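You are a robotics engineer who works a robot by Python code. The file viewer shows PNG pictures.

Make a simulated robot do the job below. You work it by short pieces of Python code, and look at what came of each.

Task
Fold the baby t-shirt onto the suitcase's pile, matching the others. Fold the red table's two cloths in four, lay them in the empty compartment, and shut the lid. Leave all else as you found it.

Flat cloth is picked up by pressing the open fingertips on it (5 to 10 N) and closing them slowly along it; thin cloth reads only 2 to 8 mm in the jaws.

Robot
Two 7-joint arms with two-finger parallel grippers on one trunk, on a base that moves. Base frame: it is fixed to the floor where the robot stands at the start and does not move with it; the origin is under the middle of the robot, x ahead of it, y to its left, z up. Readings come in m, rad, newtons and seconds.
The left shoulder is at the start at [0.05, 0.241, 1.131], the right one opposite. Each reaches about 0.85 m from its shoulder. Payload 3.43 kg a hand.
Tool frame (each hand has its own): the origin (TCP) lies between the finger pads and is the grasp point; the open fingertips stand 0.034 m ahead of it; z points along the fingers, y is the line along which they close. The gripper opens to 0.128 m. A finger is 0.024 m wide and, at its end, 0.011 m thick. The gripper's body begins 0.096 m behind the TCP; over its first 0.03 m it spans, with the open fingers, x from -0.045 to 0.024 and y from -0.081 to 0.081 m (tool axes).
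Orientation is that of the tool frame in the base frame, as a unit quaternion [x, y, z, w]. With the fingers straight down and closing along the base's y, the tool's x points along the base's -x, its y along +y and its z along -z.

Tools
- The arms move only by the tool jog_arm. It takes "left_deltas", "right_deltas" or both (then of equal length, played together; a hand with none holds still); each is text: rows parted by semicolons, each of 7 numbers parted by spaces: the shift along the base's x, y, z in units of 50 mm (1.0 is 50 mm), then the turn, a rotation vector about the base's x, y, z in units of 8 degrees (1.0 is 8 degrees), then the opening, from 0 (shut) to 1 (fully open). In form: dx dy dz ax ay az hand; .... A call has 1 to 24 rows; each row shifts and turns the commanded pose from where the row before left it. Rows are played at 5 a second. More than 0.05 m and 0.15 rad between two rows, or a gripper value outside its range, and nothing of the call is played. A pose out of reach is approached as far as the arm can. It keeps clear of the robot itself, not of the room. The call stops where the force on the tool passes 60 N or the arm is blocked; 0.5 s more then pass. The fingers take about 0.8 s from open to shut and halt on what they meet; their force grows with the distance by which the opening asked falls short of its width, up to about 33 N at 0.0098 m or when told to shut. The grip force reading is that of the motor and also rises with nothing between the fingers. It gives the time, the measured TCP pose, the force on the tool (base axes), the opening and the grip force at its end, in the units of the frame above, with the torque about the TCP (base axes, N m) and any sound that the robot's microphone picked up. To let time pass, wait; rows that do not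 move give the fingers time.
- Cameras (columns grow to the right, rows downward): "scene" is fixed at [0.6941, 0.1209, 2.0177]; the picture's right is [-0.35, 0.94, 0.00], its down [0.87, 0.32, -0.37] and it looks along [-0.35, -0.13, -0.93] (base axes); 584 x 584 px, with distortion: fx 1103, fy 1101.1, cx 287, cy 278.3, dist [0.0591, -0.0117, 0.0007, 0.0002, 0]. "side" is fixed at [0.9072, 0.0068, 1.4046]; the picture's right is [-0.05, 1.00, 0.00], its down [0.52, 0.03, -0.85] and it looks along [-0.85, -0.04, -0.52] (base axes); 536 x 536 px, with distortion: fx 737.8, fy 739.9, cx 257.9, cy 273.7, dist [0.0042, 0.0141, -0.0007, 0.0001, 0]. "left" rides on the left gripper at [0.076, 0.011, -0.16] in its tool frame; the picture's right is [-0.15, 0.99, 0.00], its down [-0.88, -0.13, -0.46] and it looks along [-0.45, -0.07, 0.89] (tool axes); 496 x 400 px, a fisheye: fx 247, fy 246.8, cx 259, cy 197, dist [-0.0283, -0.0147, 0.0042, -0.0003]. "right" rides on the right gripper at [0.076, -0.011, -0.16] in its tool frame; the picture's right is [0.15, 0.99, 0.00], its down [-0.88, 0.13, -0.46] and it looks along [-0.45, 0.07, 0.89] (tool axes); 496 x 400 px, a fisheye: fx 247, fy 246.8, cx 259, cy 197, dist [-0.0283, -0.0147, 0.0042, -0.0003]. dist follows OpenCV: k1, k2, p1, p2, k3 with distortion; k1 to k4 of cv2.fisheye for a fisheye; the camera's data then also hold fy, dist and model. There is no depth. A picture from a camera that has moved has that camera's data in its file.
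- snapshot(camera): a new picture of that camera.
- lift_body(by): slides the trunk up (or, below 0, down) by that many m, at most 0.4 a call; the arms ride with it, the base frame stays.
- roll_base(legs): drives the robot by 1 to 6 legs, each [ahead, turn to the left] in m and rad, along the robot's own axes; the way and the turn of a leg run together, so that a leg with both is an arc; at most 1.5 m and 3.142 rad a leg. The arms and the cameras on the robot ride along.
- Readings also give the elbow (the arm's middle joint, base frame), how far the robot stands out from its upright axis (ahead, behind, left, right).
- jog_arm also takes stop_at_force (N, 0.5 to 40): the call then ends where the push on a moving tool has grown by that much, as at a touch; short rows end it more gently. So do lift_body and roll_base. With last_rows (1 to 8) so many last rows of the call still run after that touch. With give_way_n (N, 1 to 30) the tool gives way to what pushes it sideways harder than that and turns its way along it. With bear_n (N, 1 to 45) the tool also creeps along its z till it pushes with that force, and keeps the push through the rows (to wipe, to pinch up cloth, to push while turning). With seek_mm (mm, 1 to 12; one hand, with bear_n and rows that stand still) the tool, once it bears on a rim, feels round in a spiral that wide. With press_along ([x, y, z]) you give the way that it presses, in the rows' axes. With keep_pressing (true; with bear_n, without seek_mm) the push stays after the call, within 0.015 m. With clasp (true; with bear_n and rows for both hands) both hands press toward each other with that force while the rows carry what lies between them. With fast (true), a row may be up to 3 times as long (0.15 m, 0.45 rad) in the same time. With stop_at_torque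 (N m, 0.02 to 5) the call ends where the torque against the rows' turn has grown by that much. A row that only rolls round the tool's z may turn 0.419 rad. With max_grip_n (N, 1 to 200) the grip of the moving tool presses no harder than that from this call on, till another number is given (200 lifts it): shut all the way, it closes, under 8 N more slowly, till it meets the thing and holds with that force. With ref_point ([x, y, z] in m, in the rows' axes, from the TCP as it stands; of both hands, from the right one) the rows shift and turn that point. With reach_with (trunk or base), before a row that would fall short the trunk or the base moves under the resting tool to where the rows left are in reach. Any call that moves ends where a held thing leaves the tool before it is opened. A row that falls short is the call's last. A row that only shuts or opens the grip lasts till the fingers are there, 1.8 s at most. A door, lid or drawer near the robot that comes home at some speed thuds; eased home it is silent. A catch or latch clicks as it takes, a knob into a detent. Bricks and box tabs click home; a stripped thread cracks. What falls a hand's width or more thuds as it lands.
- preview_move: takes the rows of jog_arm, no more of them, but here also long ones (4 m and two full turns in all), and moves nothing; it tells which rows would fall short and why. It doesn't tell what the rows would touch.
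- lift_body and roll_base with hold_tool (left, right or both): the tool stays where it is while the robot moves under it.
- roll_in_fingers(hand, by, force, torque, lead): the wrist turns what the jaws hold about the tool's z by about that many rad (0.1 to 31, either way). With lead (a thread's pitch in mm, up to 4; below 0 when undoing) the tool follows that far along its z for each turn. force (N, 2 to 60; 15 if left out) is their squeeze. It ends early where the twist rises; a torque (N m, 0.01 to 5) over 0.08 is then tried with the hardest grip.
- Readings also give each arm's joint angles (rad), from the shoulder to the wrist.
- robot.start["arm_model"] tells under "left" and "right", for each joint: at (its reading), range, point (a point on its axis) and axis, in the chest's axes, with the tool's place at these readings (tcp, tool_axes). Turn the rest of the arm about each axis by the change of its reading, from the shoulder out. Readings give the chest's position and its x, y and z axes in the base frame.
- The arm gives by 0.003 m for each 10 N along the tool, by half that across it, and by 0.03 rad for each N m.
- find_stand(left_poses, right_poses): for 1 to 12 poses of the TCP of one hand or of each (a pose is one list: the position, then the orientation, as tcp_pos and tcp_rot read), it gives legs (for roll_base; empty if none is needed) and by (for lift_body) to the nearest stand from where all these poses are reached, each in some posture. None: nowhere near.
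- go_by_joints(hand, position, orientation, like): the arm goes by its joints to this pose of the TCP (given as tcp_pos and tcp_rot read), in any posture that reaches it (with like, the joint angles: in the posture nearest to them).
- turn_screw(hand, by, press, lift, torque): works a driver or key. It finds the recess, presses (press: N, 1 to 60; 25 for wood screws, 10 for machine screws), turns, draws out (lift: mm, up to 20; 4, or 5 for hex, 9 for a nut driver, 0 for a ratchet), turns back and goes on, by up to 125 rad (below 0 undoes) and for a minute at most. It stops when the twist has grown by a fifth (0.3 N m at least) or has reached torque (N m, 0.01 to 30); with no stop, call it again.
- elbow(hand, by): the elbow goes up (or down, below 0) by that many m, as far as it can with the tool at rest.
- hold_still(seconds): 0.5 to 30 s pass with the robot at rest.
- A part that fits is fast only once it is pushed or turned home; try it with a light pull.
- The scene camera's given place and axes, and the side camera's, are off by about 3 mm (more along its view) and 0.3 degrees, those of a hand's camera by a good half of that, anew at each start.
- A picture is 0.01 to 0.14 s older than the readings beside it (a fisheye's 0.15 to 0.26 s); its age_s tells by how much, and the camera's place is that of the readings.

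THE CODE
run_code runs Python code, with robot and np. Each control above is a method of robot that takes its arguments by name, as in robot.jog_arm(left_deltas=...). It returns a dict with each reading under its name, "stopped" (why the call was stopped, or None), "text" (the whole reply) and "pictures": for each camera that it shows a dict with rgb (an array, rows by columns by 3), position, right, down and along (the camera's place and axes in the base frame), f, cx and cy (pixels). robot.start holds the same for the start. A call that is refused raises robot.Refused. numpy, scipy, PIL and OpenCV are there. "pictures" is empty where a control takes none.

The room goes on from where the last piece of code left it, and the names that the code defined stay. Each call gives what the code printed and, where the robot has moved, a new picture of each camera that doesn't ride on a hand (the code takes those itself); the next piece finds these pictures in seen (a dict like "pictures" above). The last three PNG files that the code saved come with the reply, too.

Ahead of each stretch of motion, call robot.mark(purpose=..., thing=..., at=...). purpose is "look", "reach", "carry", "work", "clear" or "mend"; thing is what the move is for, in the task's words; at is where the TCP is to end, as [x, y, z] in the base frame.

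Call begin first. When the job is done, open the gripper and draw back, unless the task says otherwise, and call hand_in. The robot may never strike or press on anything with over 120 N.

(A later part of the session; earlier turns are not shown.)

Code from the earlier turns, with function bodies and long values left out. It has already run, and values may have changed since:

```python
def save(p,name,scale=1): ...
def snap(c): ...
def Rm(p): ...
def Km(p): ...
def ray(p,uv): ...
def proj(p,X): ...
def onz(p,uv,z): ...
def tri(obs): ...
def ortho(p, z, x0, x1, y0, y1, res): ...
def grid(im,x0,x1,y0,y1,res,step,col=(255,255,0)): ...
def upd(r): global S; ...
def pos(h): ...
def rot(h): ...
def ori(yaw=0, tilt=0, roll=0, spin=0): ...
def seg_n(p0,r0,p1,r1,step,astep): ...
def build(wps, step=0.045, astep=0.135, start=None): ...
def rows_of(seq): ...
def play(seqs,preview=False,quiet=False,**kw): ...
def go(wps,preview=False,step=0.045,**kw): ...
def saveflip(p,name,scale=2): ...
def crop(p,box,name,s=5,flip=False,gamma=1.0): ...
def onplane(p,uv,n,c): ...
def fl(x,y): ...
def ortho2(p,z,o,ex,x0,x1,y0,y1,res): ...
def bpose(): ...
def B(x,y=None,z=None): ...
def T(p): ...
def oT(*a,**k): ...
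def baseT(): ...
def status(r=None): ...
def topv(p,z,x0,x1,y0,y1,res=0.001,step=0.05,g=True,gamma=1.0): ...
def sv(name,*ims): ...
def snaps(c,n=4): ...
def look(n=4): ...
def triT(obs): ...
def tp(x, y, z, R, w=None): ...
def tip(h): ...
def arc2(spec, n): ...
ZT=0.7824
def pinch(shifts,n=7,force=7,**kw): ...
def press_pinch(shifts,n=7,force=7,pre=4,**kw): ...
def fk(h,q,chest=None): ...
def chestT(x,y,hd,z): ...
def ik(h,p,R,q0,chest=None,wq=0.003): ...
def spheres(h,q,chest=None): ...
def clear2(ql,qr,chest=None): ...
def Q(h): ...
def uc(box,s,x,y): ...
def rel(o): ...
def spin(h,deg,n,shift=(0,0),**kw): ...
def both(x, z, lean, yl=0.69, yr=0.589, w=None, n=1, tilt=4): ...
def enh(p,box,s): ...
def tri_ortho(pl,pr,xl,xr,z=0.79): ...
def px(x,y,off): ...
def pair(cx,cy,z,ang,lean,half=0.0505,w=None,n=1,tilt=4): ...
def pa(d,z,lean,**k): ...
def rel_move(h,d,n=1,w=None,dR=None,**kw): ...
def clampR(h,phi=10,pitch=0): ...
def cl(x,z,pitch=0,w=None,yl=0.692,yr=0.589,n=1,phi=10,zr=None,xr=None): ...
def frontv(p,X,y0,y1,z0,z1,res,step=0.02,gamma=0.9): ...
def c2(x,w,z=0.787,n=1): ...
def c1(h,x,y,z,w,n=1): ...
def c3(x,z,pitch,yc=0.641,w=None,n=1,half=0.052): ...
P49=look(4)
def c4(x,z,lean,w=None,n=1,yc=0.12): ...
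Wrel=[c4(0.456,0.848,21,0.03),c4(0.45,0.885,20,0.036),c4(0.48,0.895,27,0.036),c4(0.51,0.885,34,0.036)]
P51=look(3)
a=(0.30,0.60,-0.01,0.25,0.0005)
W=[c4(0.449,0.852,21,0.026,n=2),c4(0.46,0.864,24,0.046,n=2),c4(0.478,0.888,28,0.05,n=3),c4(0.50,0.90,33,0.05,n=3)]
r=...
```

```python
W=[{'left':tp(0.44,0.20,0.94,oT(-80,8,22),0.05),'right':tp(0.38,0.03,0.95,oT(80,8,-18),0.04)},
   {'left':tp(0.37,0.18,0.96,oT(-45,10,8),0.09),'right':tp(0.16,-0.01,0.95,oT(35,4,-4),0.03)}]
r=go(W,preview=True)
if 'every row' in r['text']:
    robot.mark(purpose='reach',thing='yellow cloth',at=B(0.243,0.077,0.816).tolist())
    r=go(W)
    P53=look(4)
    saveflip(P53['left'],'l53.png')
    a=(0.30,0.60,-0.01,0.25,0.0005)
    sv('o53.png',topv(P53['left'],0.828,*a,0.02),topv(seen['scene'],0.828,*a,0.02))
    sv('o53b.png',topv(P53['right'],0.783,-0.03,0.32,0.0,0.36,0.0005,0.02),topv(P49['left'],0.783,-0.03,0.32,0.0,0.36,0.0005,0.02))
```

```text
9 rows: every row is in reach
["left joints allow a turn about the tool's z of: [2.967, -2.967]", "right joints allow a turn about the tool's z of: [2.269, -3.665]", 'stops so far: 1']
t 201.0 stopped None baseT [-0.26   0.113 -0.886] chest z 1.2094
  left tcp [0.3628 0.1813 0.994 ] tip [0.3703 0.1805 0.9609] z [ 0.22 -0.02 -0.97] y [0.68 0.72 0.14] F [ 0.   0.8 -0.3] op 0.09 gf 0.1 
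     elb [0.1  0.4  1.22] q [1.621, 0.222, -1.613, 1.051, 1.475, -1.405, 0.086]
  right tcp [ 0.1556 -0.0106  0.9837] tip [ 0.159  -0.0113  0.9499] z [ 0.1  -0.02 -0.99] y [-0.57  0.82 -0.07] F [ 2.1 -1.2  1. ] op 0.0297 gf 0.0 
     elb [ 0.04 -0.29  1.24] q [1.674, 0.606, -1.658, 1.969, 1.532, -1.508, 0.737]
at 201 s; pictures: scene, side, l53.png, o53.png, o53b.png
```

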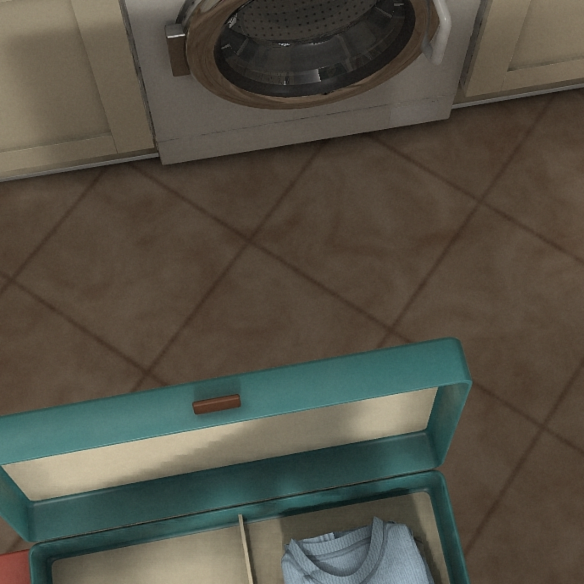

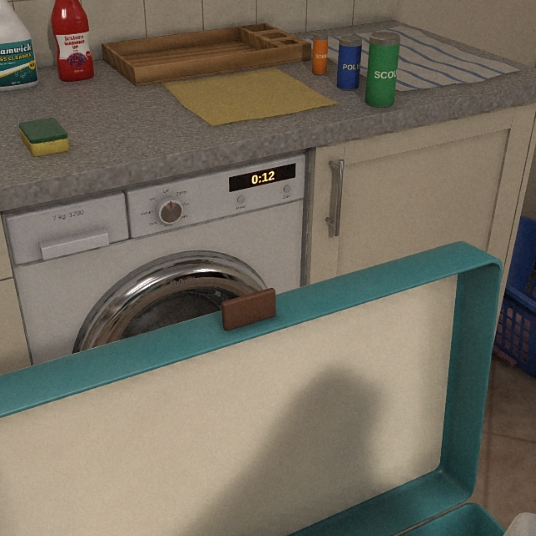

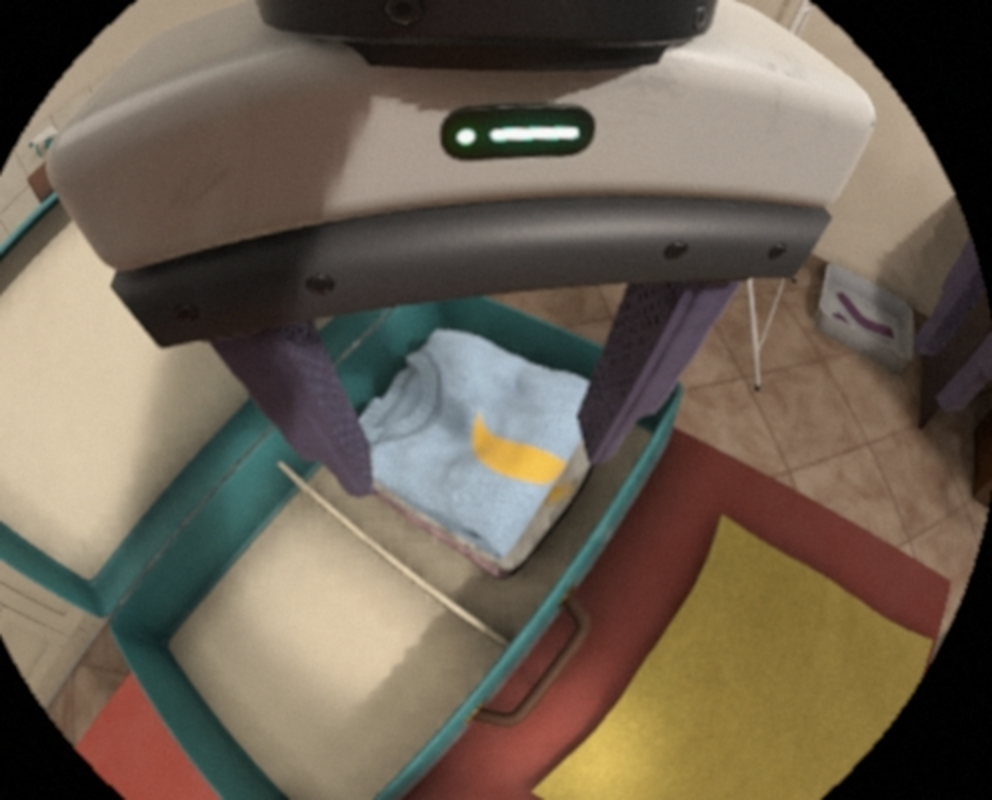

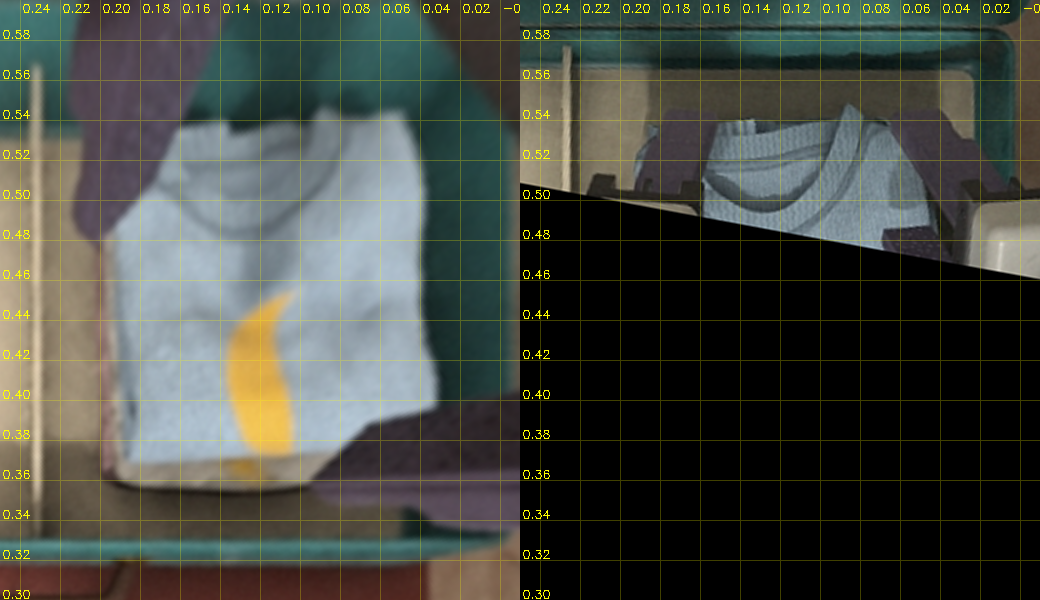

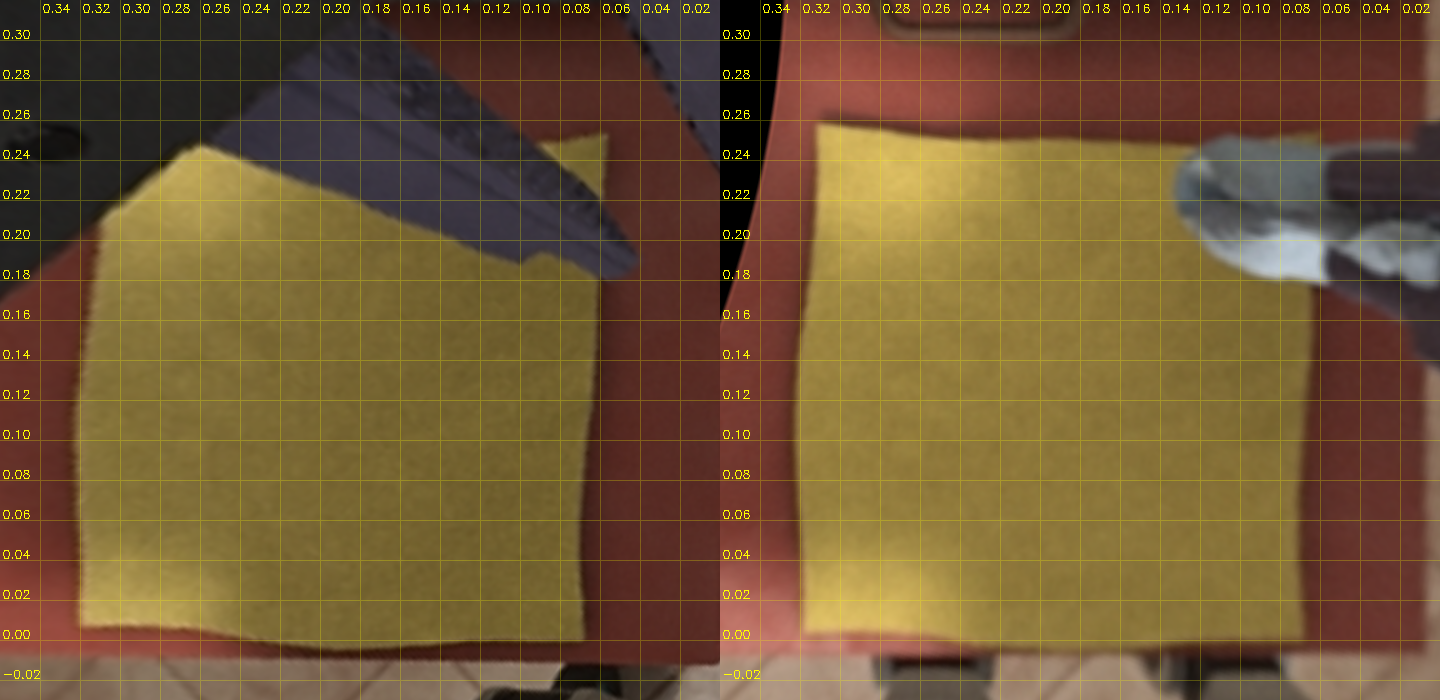

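```python
def simq(seqs,every=2):
    q={h:Q(h) for h in('left','right')}; out=[]
    n=len(next(iter(seqs.values())))
    for i in list(range(1,n,every))+[n-1]:
        e=0
        for h in seqs:
            q[h],e1,e2=ik(h,seqs[h][i][0],seqs[h][i][1],q[h]); e=max(e,e1)
        out.append((i,clear2(q['left'],q['right'])[0],round(e,3)))
    return out
Whover=[{'left':tp(0.27,0.10,0.89,oT(-10,3),0.03),'right':tp(0.03,0.04,0.88,oT(10),0.03)},
        {'left':tp(0.239,0.078,0.81,oT(0),0.03),'right':tp(0.014,0.088,0.81,oT(0),0.03)}]
Wf=arc2({'right':((0.014,0.10),(0.020,0.288),ZT,ZT+0.012,0.072,oT(0),oT(0)),
         'left':((0.239,0.09),(0.243,0.28),ZT,ZT+0.012,0.072,oT(0),oT(0,0,-20))},10)
Wall=Whover+[{'left':tp(0.239,0.09,ZT,oT(0),0),'right':tp(0.014,0.10,ZT,oT(0),0)}]+Wf+[{'right':tp(0.02,0.325,ZT+0.025,oT(0,0,6)),'left':tp(0.243,0.32,ZT+0.03,oT(0,0,-20))}]
r=go(Wall,preview=True); print(simq(build(Wall)))
```

```text
19 rows: right hand would fall short: row 17, 18, 19 (row 17: the arm would meet the robot's body; short by 0.009 m and 0.0 rad; no clear posture reaches the last pose from here; it does with the tool turned by [-0.07, -0.244, 0.017] rad about the base axes; with reach_with the robot looks for a place from which the rows are in reach)
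[(1, 0.121, np.float64(0.0)), (3, 0.118, np.float64(0.0)), (5, 0.095, np.float64(0.0)), (7, 0.073, np.float64(0.0)), (9, 0.072, np.float64(0.0)), (11, 0.072, np.float64(0.0)), (13, 0.074, np.float64(0.0)), (15, 0.077, np.float64(0.0)), (17, 0.081, np.float64(0.0)), (19, 0.09, np.float64(0.0)), (19, 0.09, np.float64(0.0))]
at 201 s; pictures: scene, side
```

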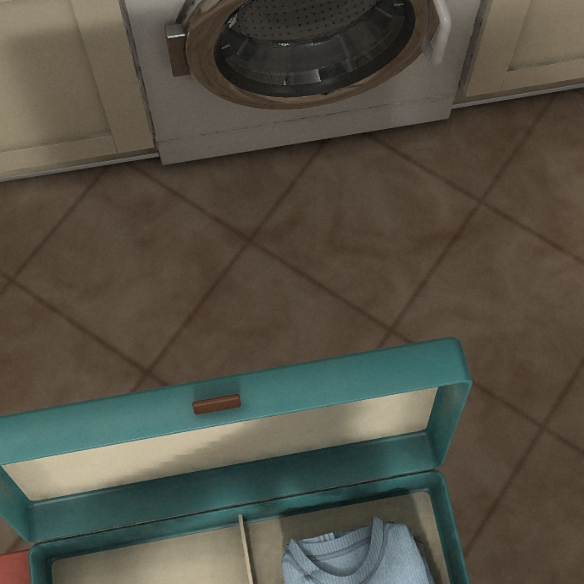

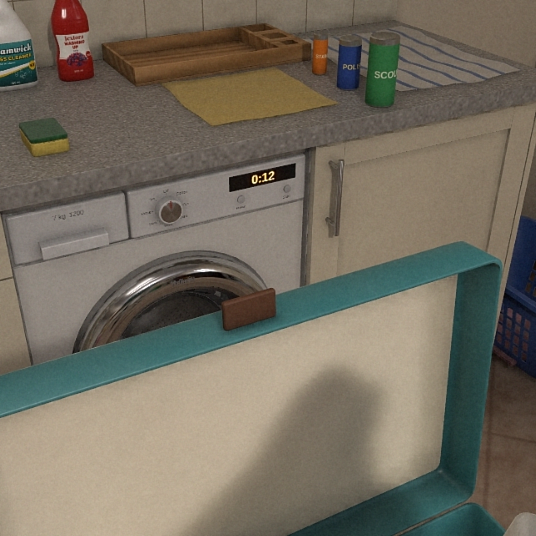

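```python
for tl_,ro,ro2 in((-12,0,6),(-16,0,8),(-14,5,12),(-18,6,14)):
    Wf=arc2({'right':((0.014,0.10),(0.020,0.288),ZT,ZT+0.012,0.072,oT(0),oT(0,tl_,ro)),
         'left':((0.239,0.09),(0.243,0.28),ZT,ZT+0.012,0.072,oT(0),oT(0,-4,-20))},10)
    Wall=Whover+[{'left':tp(0.239,0.09,ZT,oT(0),0),'right':tp(0.014,0.10,ZT,oT(0),0)}]+Wf+[{'right':tp(0.02,0.325,ZT+0.025,oT(0,tl_,ro2)),'left':tp(0.243,0.32,ZT+0.03,oT(0,-4,-20))}]
    r=go(Wall,preview=True)
    if 'every row' in r['text']: print(tl_,ro,ro2,simq(build(Wall))); break
```

```text
19 rows: right hand would fall short: row 17, 18, 19 (row 17: the arm would meet the robot's body; short by 0.006 m and 0.0 rad; no clear posture reaches the last pose from here; it does with the tool turned by [-0.07, -0.244, -0.017] rad about the base axes; with reach_with the robot looks for a place from which the rows are in reach)
20 rows: right hand would fall short: row 17, 18 (row 17: the arm would meet the robot's body; short by 0.008 m and 0.017 rad; no clear posture reaches the last pose from here; it does with the tool turned by [-0.07, -0.244, -0.017] rad about the base axes; with reach_with the robot looks for a place from which the rows are in reach)
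19 rows: every row is in reach
-14 5 12 [(1, 0.121, np.float64(0.0)), (3, 0.118, np.float64(0.0)), (5, 0.095, np.float64(0.0)), (7, 0.073, np.float64(0.0)), (9, 0.068, np.float64(0.0)), (11, 0.061, np.float64(0.0)), (13, 0.055, np.float64(0.0)), (15, 0.053, np.float64(0.0)), (17, 0.054, np.float64(0.0)), (19, 0.07, np.float64(0.0)), (19, 0.07, np.float64(0.0))]
at 201 s; pictures: scene, side
```

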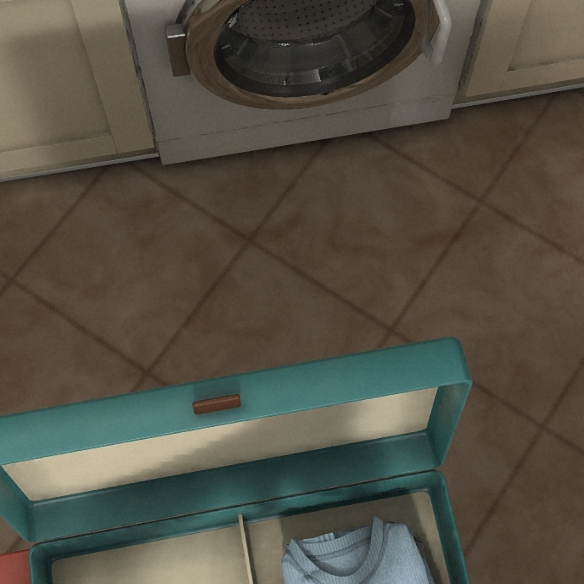

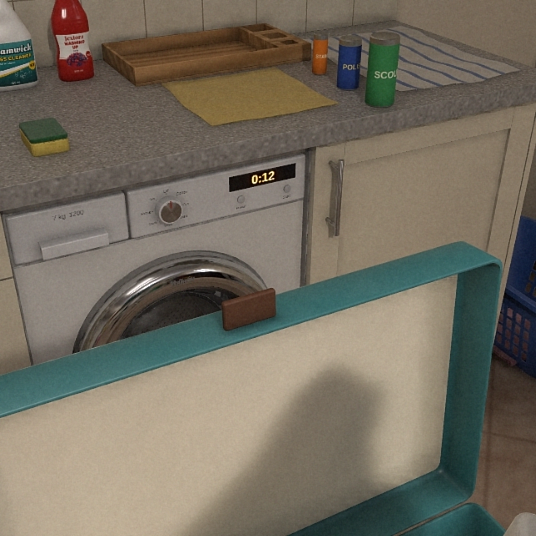

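```python
r=go(Whover)
P54=look(3)
sv('o54.png',topv(P54['left'],0.783,0.17,0.30,0.02,0.18,0.00025,0.02),topv(P54['right'],0.783,-0.04,0.09,0.02,0.18,0.00025,0.02))
```

```text
["left joints allow a turn about the tool's z of: [4.014, -1.92]", "right joints allow a turn about the tool's z of: [1.571, -4.887]", 'stops so far: 1']
t 202.9 stopped None baseT [-0.26   0.113 -0.886] chest z 1.2104
  left tcp [0.238  0.0774 0.8435] tip [0.238  0.0775 0.8095] z [ 0.  0. -1.] y [-0.  1.  0.] F [ 1.   0.1 -0.7] op 0.0298 gf 0.1 
     elb [0.09 0.33 1.14] q [1.351, 0.01, -1.676, 1.082, 1.422, -1.377, 1.119]
  right tcp [0.0139 0.0883 0.8437] tip [0.014  0.0883 0.8097] z [ 0.  0. -1.] y [0. 1. 0.] F [3.3 0.4 0.4] op 0.0297 gf 0.0 
     elb [ 0.07 -0.2   1.14] q [1.339, 0.283, -1.829, 2.08, 1.211, -1.405, 1.843]
at 203 s; pictures: scene, side, o54.png
```

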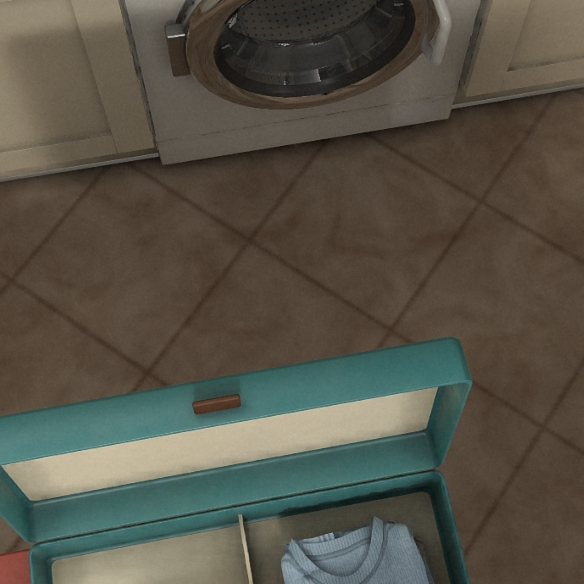

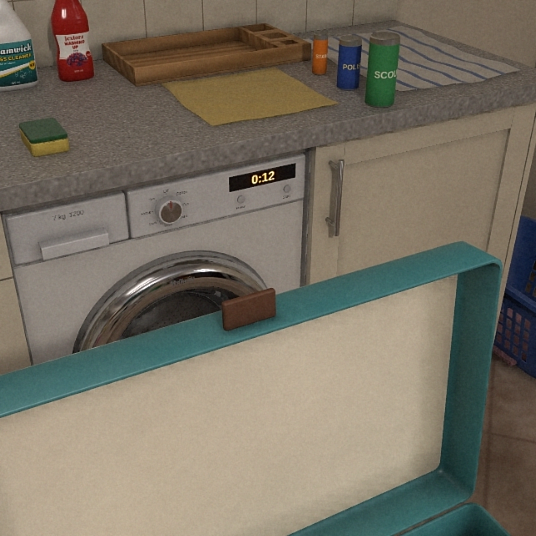

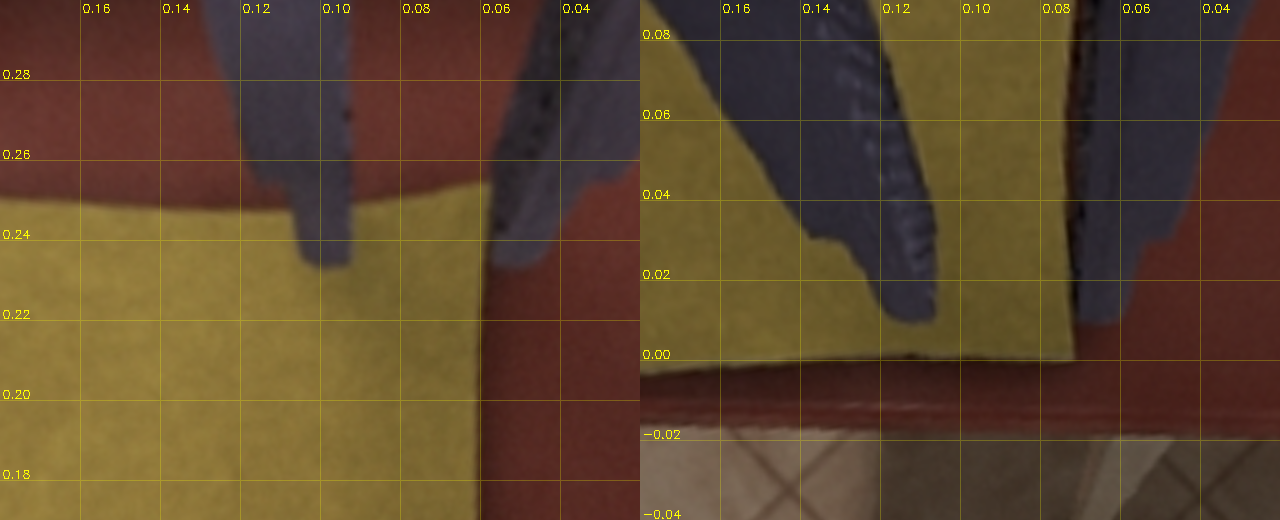

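```python
go([{'left':tp(0.237,0.079,0.786,oT(0)),'right':tp(0.014,0.092,0.786,oT(0)),'n':2}],quiet=True)
r=press_pinch({'left':(0,0.013),'right':(0,0.013)},pre=5)
P55=look(2)
sv('c55.png',*[np.array(crop(P55[c],(170,110,350,250),None,4,flip=True,gamma=0.7)) for c in('left','right')])
```

```text
["left joints allow a turn about the tool's z of: [4.014, -1.92]", "right joints allow a turn about the tool's z of: [1.571, -4.887]", 'stops so far: 1']
["left joints allow a turn about the tool's z of: [4.014, -1.92]", "right joints allow a turn about the tool's z of: [1.571, -4.887]", 'stops so far: 1']
t 207.2 stopped None baseT [-0.26   0.113 -0.886] chest z 1.2113
  left tcp [0.2365 0.0899 0.8178] tip [0.2367 0.0895 0.7838] z [ 0.   -0.01 -1.  ] y [ 0.01  1.   -0.01] F [-1.2 -2.8  6.9] op 0.0089 gf 16.4 
     elb [0.09 0.34 1.13] q [1.316, 0.049, -1.712, 1.103, 1.41, -1.307, 1.101]
  right tcp [0.0152 0.1044 0.8178] tip [0.0152 0.1043 0.7838] z [ 0. -0. -1.] y [ 0.  1. -0.] F [ 5.1 -4.6  5.6] op 0.0083 gf 25.3 
     elb [ 0.07 -0.18  1.12] q [1.279, 0.223, -1.855, 1.988, 1.162, -1.384, 1.829]
at 207 s; pictures: scene, side, c55.png
```

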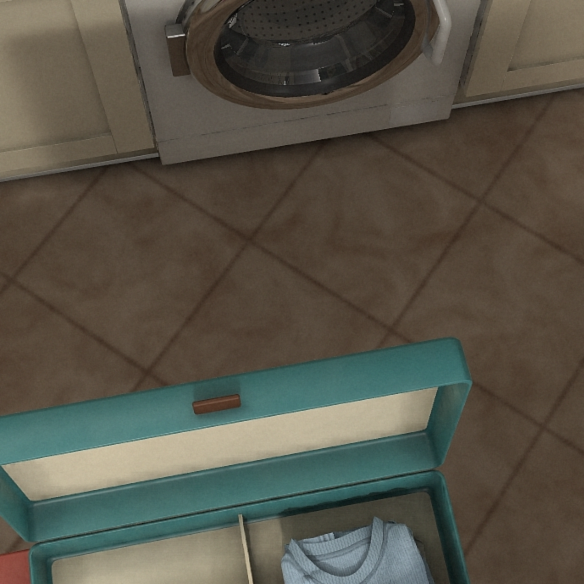

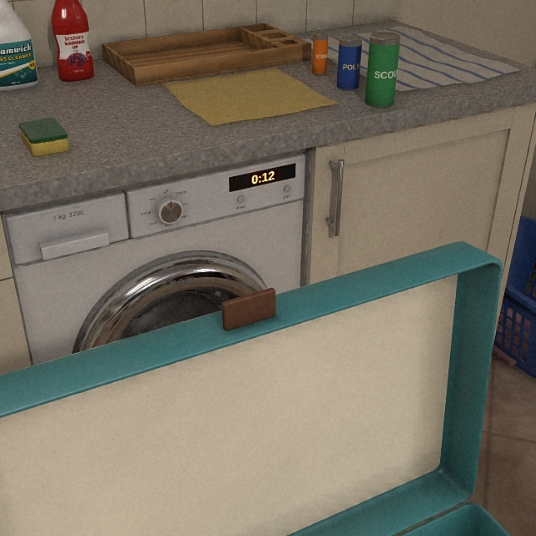

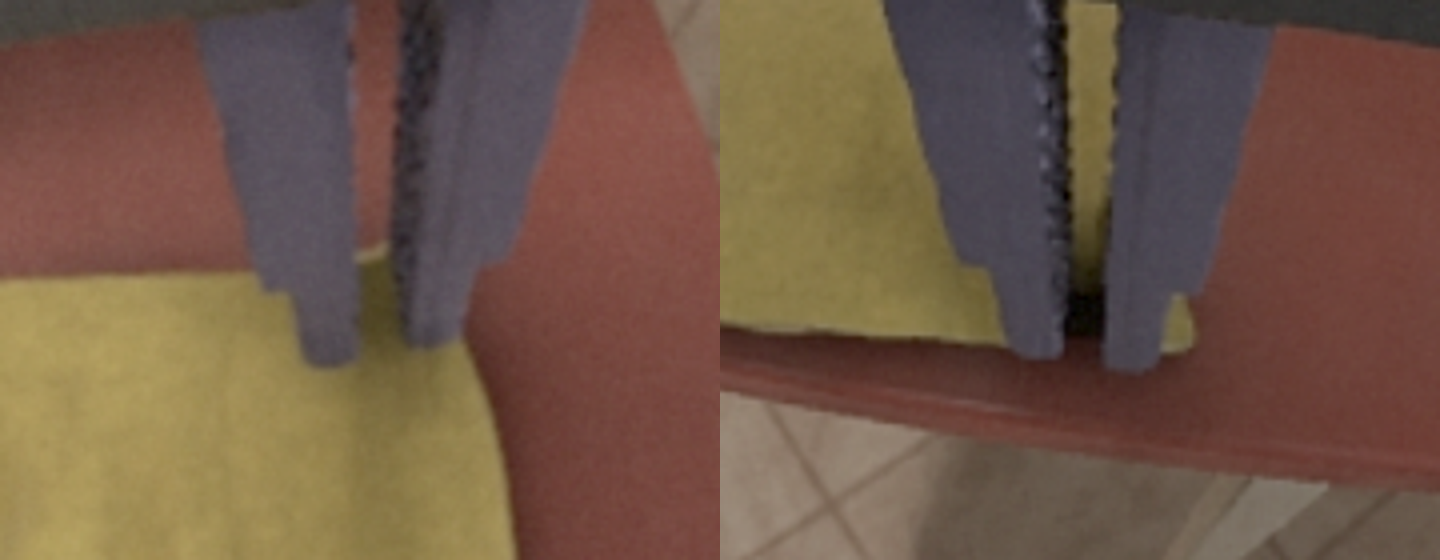

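```python
tl,tr=tip('left'),tip('right')
ZY=0.7838
Wf=arc2({'right':(tr[:2],(0.022,0.288),ZY+0.002,ZY+0.018,0.07,oT(0),oT(0,-10,7)),
         'left':(tl[:2],(0.241,0.280),ZY+0.002,ZY+0.018,0.07,oT(0),oT(0,-3,-20))},12)
r=go(Wf,preview=True)
robot.mark(purpose='work',thing='yellow cloth',at=B(0.241,0.29,0.832).tolist())
r=go(Wf[:6])
P56=look(2)
sv('c56.png',*[np.array(crop(P56[c],(110,20,410,260),None,3,flip=True,gamma=0.7)) for c in('left','right')])
```

```text
12 rows: every row is in reach
["left joints allow a turn about the tool's z of: [4.014, -1.92]", "right joints allow a turn about the tool's z of: [1.222, -4.712]", 'stops so far: 1']
t 208.8 stopped None baseT [-0.26   0.113 -0.886] chest z 1.212
  left tcp [0.2405 0.1935 0.8937] tip [0.2396 0.1878 0.8602] z [-0.03 -0.17 -0.99] y [-0.01  0.99 -0.17] F [-0.4 -0.7  0.4] op 0.0087 gf 15.8 
     elb [0.07 0.48 1.16] q [1.389, 0.482, -1.576, 1.463, 1.538, -1.337, 0.991]
  right tcp [0.0201 0.195  0.8959] tip [0.0171 0.1971 0.8621] z [-0.09  0.06 -0.99] y [0.   1.   0.06] F [ 3.1 -3.4 -0.8] op 0.0083 gf 25.2 
     elb [ 0.08 -0.12  1.14] q [1.344, 0.01, -1.641, 1.794, 1.41, -1.473, 1.773]
at 209 s; pictures: scene, side, c56.png
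```

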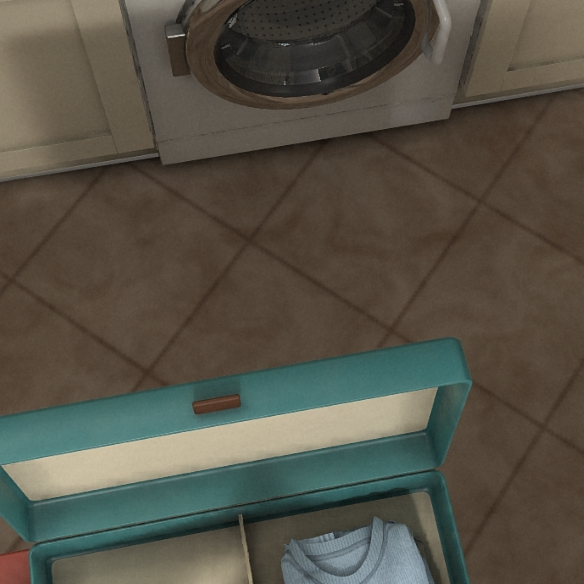

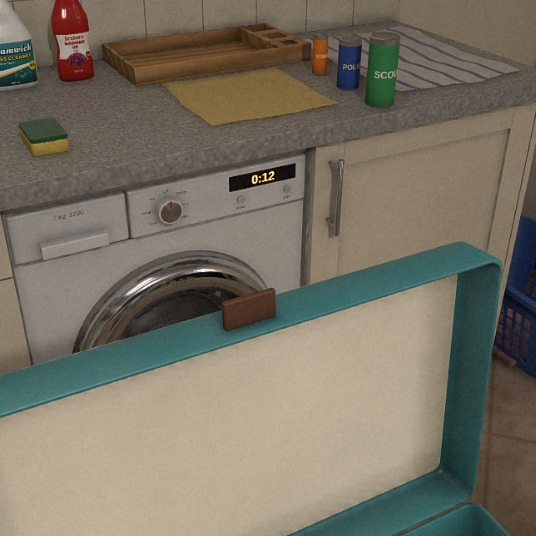

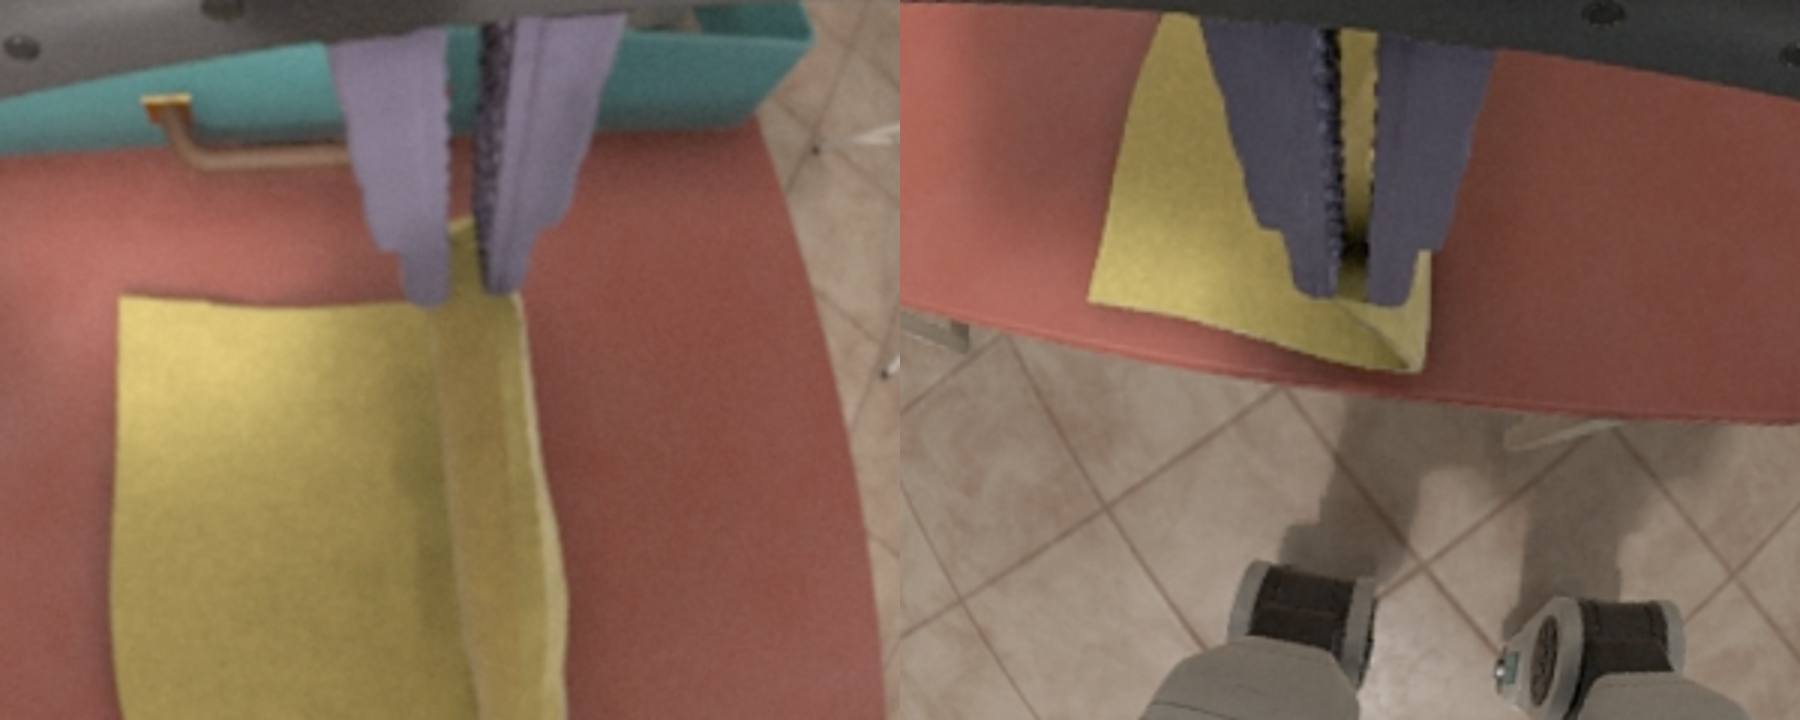

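```python
bx=(110,20,410,260)
FL=T(onz(P56['left'],uc(bx,3,120,296),0.7835))[0]; NL=T(onz(P56['right'],uc(bx,3,189,301),0.7835))[0]; print(FL,NL)
yl_,yr_=FL[1]-0.031,NL[1]-0.031
Wf=arc2({'right':(tr[:2],(0.021,yr_),ZY,ZY+0.015,0.07,oT(0),oT(0,-10,7)),
         'left':(tl[:2],(0.241,yl_),ZY,ZY+0.015,0.07,oT(0),oT(0,-3,-20))},12)
Wr=[{'right':tp(0.021,yr_+0.003,ZY+0.016,oT(0,-10,8),0.022),'left':tp(0.241,yl_+0.003,ZY+0.018,oT(0,-3,-20),0.022),'n':2},
    {'right':tp(0.021,yr_+0.018,ZY+0.018,oT(0,-10,11),0.034),'left':tp(0.241,yl_+0.018,ZY+0.022,oT(0,-3,-20),0.034),'n':2},
    {'right':tp(0.021,yr_+0.04,ZY+0.028,oT(0,-10,16),0.034),'left':tp(0.241,yl_+0.042,ZY+0.032,oT(0,-3,-20),0.034),'n':2},
    {'right':tp(0.04,yr_+0.01,ZY+0.085,oT(15,-6,10),0.034),'left':tp(0.245,yl_+0.06,ZY+0.10,oT(-20,0,-8),0.034)}]
r=go(Wf[6:]+Wr,preview=True)
if 'every row' in r['text']:
    r=go(Wf[6:]+Wr)
    P57=look(3)
    a=(-0.03,0.30,0.14,0.38,0.0005)
    sv('o57.png',topv(P57['left'],0.787,*a,0.02),topv(P57['right'],0.787,*a,0.02))
```

```text
[0.26   0.3021 0.7835] [0.007  0.312  0.7835]
16 rows: every row is in reach
["left joints allow a turn about the tool's z of: [3.316, -2.618]", "right joints allow a turn about the tool's z of: [1.571, -4.363]", 'stops so far: 1']
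t 212.8 stopped None baseT [-0.26   0.113 -0.886] chest z 1.211
  left tcp [0.2472 0.3359 0.9172] tip [0.2457 0.3315 0.8835] z [-0.04 -0.13 -0.99] y [ 0.34  0.93 -0.14] F [1.1 0.1 0.2] op 0.0345 gf 0.0 
     elb [0.02 0.55 1.18] q [1.428, 0.782, -1.546, 1.508, 1.6, -1.433, 0.386]
  right tcp [0.0453 0.2866 0.9017] tip [0.0405 0.2916 0.8684] z [-0.14  0.15 -0.98] y [-0.24  0.96  0.18] F [ 1.2 -1.3 -1.6] op 0.0342 gf 0.1 
     elb [ 0.07 -0.05  1.14] q [1.337, -0.211, -1.599, 1.417, 1.48, -1.405, 1.353]
at 213 s; pictures: scene, side, o57.png
```

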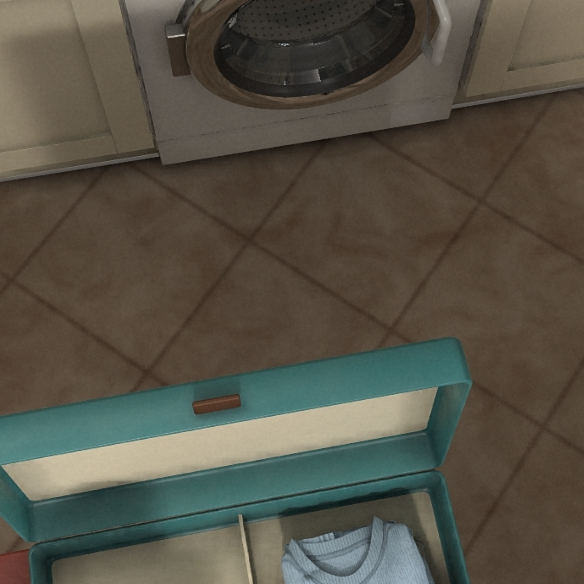

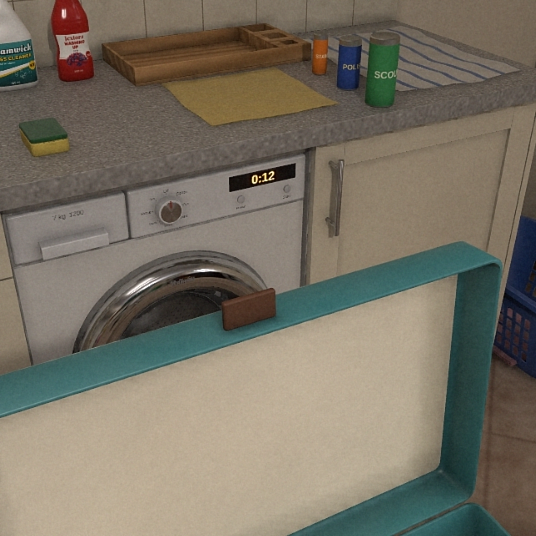

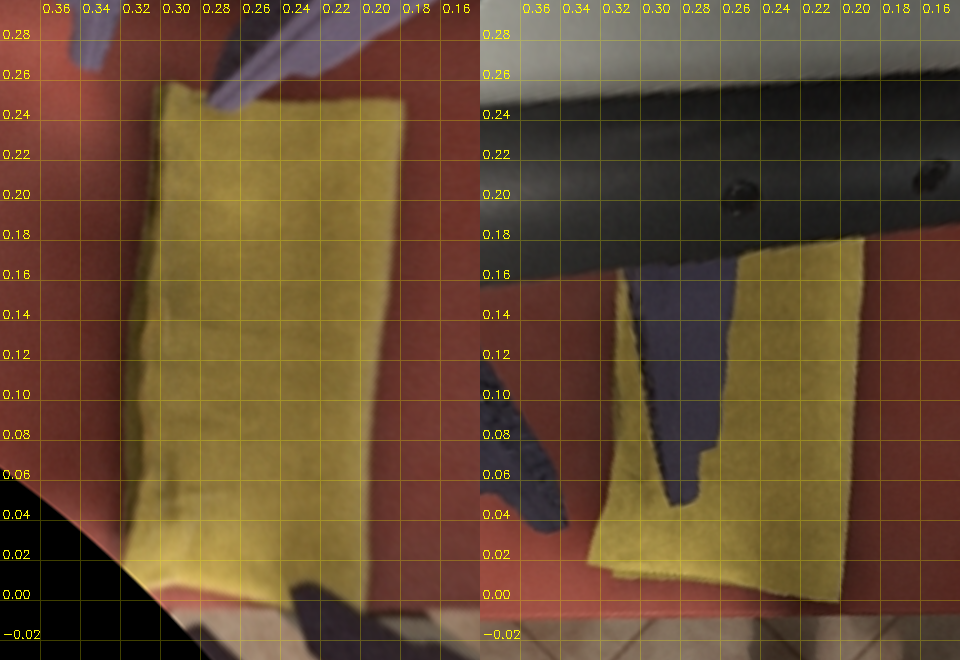

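```python
status()
```

```text
t 212.8 stopped None baseT [-0.26   0.113 -0.886] chest z 1.211
  left tcp [0.2472 0.3359 0.9172] tip [0.2457 0.3315 0.8835] z [-0.04 -0.13 -0.99] y [ 0.34  0.93 -0.14] F [1.1 0.1 0.2] op 0.0345 gf 0.0 
     elb [0.02 0.55 1.18] q [1.428, 0.782, -1.546, 1.508, 1.6, -1.433, 0.386]
  right tcp [0.0453 0.2866 0.9017] tip [0.0405 0.2916 0.8684] z [-0.14  0.15 -0.98] y [-0.24  0.96  0.18] F [ 1.2 -1.3 -1.6] op 0.0342 gf 0.1 
     elb [ 0.07 -0.05  1.14] q [1.337, -0.211, -1.599, 1.417, 1.48, -1.405, 1.353]
at 213 s; pictures: none, as the robot has not moved
```

```python
P=look(4)
sv('y60.png',topv(P['left'],0.786,-0.08,0.36,0.08,0.46,0.0008),topv(P['right'],0.786,-0.08,0.36,0.08,0.46,0.0008))
saveflip(P['left'],'y60l.png'); saveflip(P['right'],'y60r.png')
```

```text
at 213 s; pictures: y60.png, y60l.png, y60r.png
```

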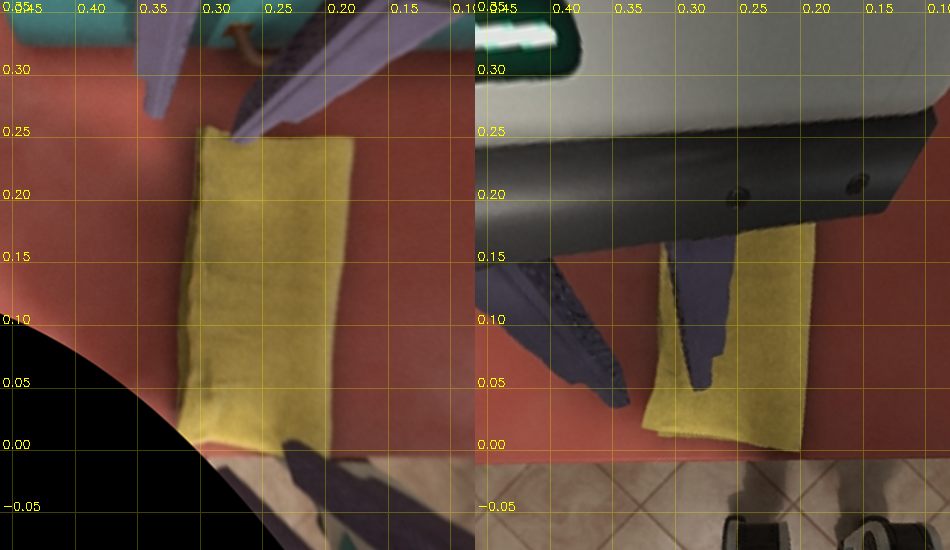

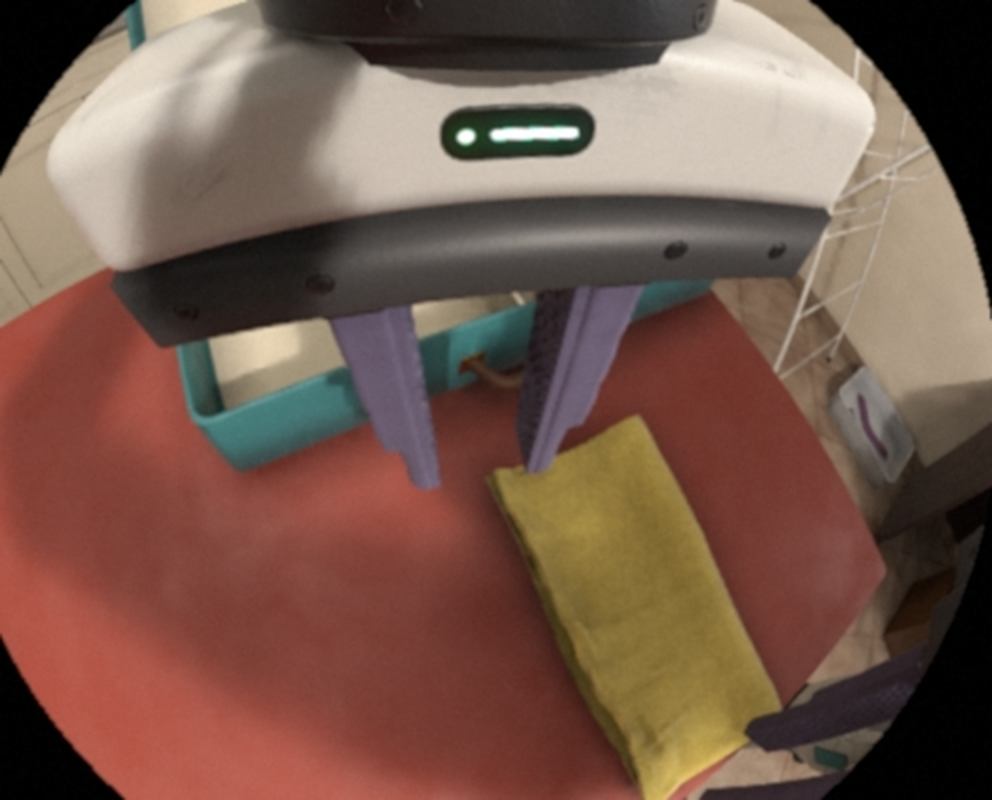

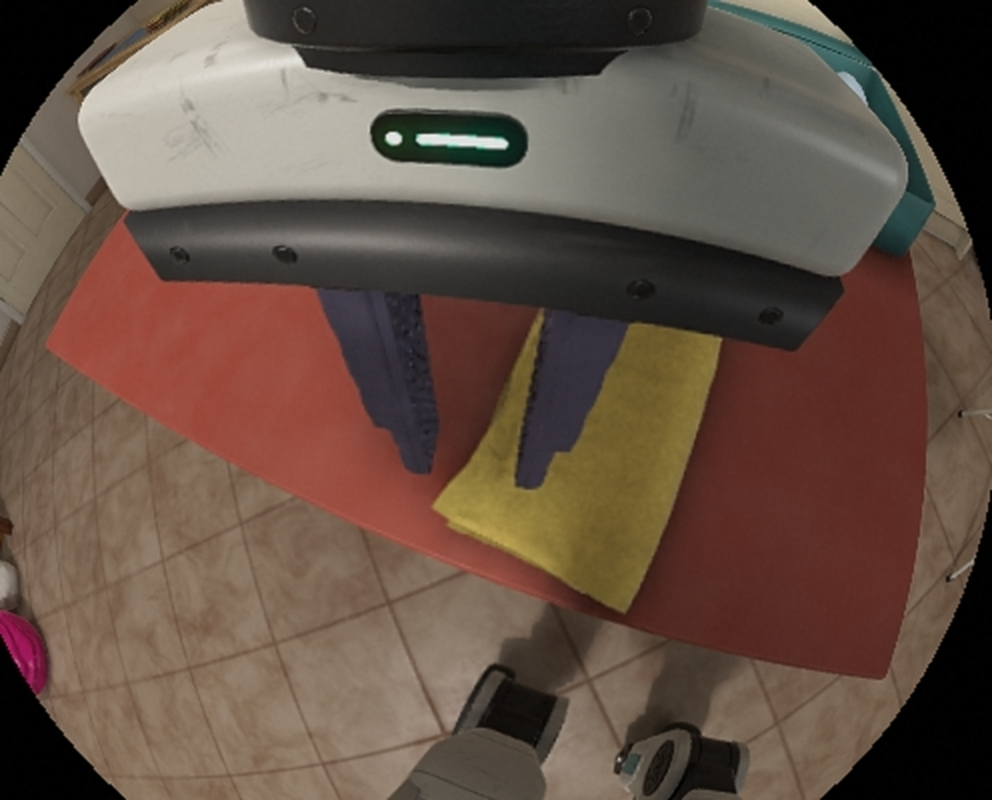

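```python
a0=pair(0.2315,0.2405,0.815,-3.2,0,w=0.036,n=6)
mid={'left':tp(0.24,0.33,0.875,oT(-60,5),0.036),'right':tp(0.14,0.195,0.865,oT(55,6),0.036),'n':5}
W=[mid,a0]
print(simq(build(W)))
go(W,preview=True)
def foldW(c0,c1,z0,z1,H,a0_,a1_,l0,l1,n):
    W=[]
    for i in range(1,n+1):
        s=i/n; a=np.pi*s; c=(1-np.cos(a))/2; c=0.65*c+0.35*s
        p=np.array(c0)+(np.array(c1)-np.array(c0))*c
        W.append(pair(p[0],p[1],z0+(z1-z0)*s+H*np.sin(a),a0_+(a1_-a0_)*s,l0+(l1-l0)*s))
    return W
for L in (15,25,35):
    W2=W+foldW((0.2195,0.2412),(0.037,0.256),0.787,0.803,0.07,-3.2,-6.5,0,L,10)+[pair(-0.005,0.26,0.83,-6.5,L,n=2)]
    print(L,simq(build(W2),every=3))
    go(W2,preview=True)
```

```text
[(1, 0.075, np.float64(0.0)), (3, 0.053, np.float64(0.0)), (5, 0.052, np.float64(0.0)), (7, 0.055, np.float64(0.0)), (9, 0.051, np.float64(0.0)), (11, 0.032, np.float64(0.0)), (12, 0.023, np.float64(0.0))]
12 rows: every row is in reach
15 [(1, 0.075, np.float64(0.0)), (4, 0.049, np.float64(0.0)), (7, 0.055, np.float64(0.0)), (10, 0.042, np.float64(0.0)), (13, 0.023, np.float64(0.0)), (16, 0.022, np.float64(0.0)), (19, 0.022, np.float64(0.0)), (22, 0.021, np.float64(0.0)), (24, 0.028, np.float64(0.027))]
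24 rows: left hand would fall short: row 23, 24 (row 23: joint 4 at its end (1 is at the shoulder); short by 0.013 m and 0.0 rad; the last pose is in reach with the trunk moved by -0.3 m; with reach_with the robot looks for a place from which the rows are in reach)
25 [(1, 0.075, np.float64(0.0)), (4, 0.049, np.float64(0.0)), (7, 0.055, np.float64(0.0)), (10, 0.042, np.float64(0.0)), (13, 0.023, np.float64(0.0)), (16, 0.022, np.float64(0.0)), (19, 0.021, np.float64(0.0)), (22, 0.02, np.float64(0.009)), (24, 0.034, np.float64(0.052))]
24 rows: left hand would fall short: row 20, 21, 23, 24 (row 20: joint 4 at its end (1 is at the shoulder); short by 0.007 m and 0.017 rad; the last pose is in reach with the trunk moved by -0.35 m; with reach_with the robot looks for a place from which the rows are in reach)
right hand would fall short: row 23, 24 (row 23: the arm would meet the robot's body; short by 0.018 m and 0.0 rad; no clear posture reaches the last pose from here; it does with the base -0.1 m ahead and 0.0 to the left; it does with the tool turned by [0.227, -0.105, -0.07] rad about the base axes; with reach_with the robot looks for a place from which the rows are in reach)
35 [(1, 0.075, np.float64(0.0)), (4, 0.049, np.float64(0.0)), (7, 0.055, np.float64(0.0)), (10, 0.042, np.float64(0.0)), (13, 0.023, np.float64(0.0)), (16, 0.022, np.float64(0.0)), (19, 0.02, np.float64(0.007)), (22, 0.017, np.float64(0.013)), (24, 0.03, np.float64(0.049))]
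24 rows: left hand would fall short: row 19, 20, 21, 22, 23, 24 (row 19: joint 4 at its end (1 is at the shoulder); short by 0.009 m and 0.017 rad; no clear posture reaches the last pose from here; it does with the base -0.1 m ahead and 0.0 to the left; it does with the tool turned by [-0.227, 0.471, 0.035] rad about the base axes; with reach_with the robot looks for a place from which the rows are in reach)
right hand would fall short: row 21, 22, 23, 24 (row 21: the arm would meet the robot's body; short by 0.01 m and 0.017 rad; no clear posture reaches the last pose from here; it does with the base -0.1 m ahead and 0.0 to the left; it does with the tool turned by [0.209, -0.471, 0.035] rad about the base axes; with reach_with the robot looks for a place from which the rows are in reach)
at 213 s; pictures: scene, side
```

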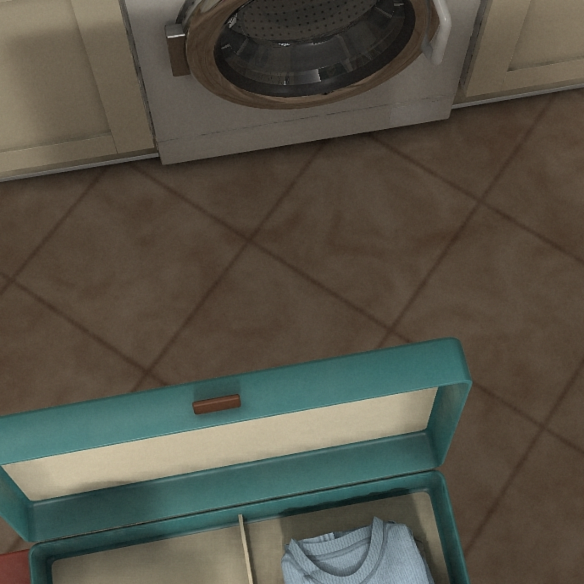

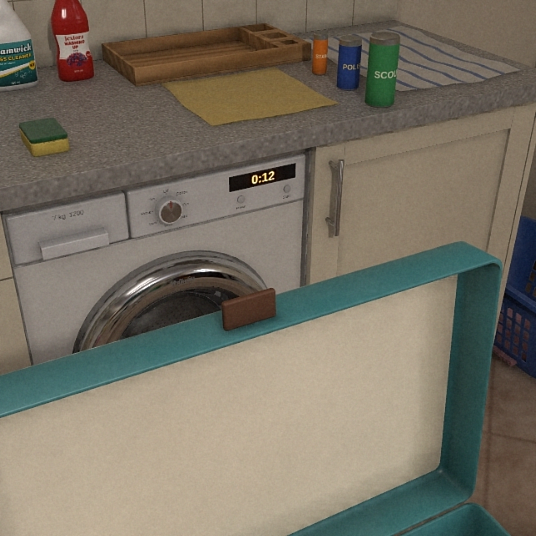

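```python
robot.mark(purpose='reach',thing='yellow cloth',at=B(0.234,0.29,0.82).tolist())
a0=pair(0.2315,0.2405,0.805,-3.2,0,w=0.036,n=6)
go([mid,a0])
P=look(4)
sv('y61.png',topv(P['left'],0.787,0.14,0.32,0.13,0.35,0.0004,0.02),topv(P['right'],0.787,0.14,0.32,0.13,0.35,0.0004,0.02))
saveflip(P['left'],'y61l.png'); saveflip(P['right'],'y61r.png')
```

```text
["left joints allow a turn about the tool's z of: [2.269, -3.665]", "right joints allow a turn about the tool's z of: [3.491, -2.443]", 'stops so far: 1']
t 215.6 stopped None baseT [-0.26   0.113 -0.886] chest z 1.2116
  left tcp [0.2336 0.2925 0.8382] tip [0.2334 0.2902 0.8043] z [-0.01 -0.07 -1.  ] y [ 1.   -0.05 -0.  ] F [-0.   0.7  0.1] op 0.0345 gf 0.0 
     elb [0.04 0.53 1.15] q [1.316, 0.665, -1.637, 1.524, 1.426, -1.292, -0.73]
  right tcp [0.2276 0.1876 0.8388] tip [0.2276 0.1898 0.8049] z [ 0.    0.06 -1.  ] y [-1.    0.06  0.  ] F [3.7 0.1 1.1] op 0.0342 gf 0.1 
     elb [ 0.08 -0.08  1.14] q [1.337, -0.105, -1.691, 0.991, 1.452, -1.309, -0.412]
at 216 s; pictures: scene, side, y61.png, y61l.png, y61r.png
```

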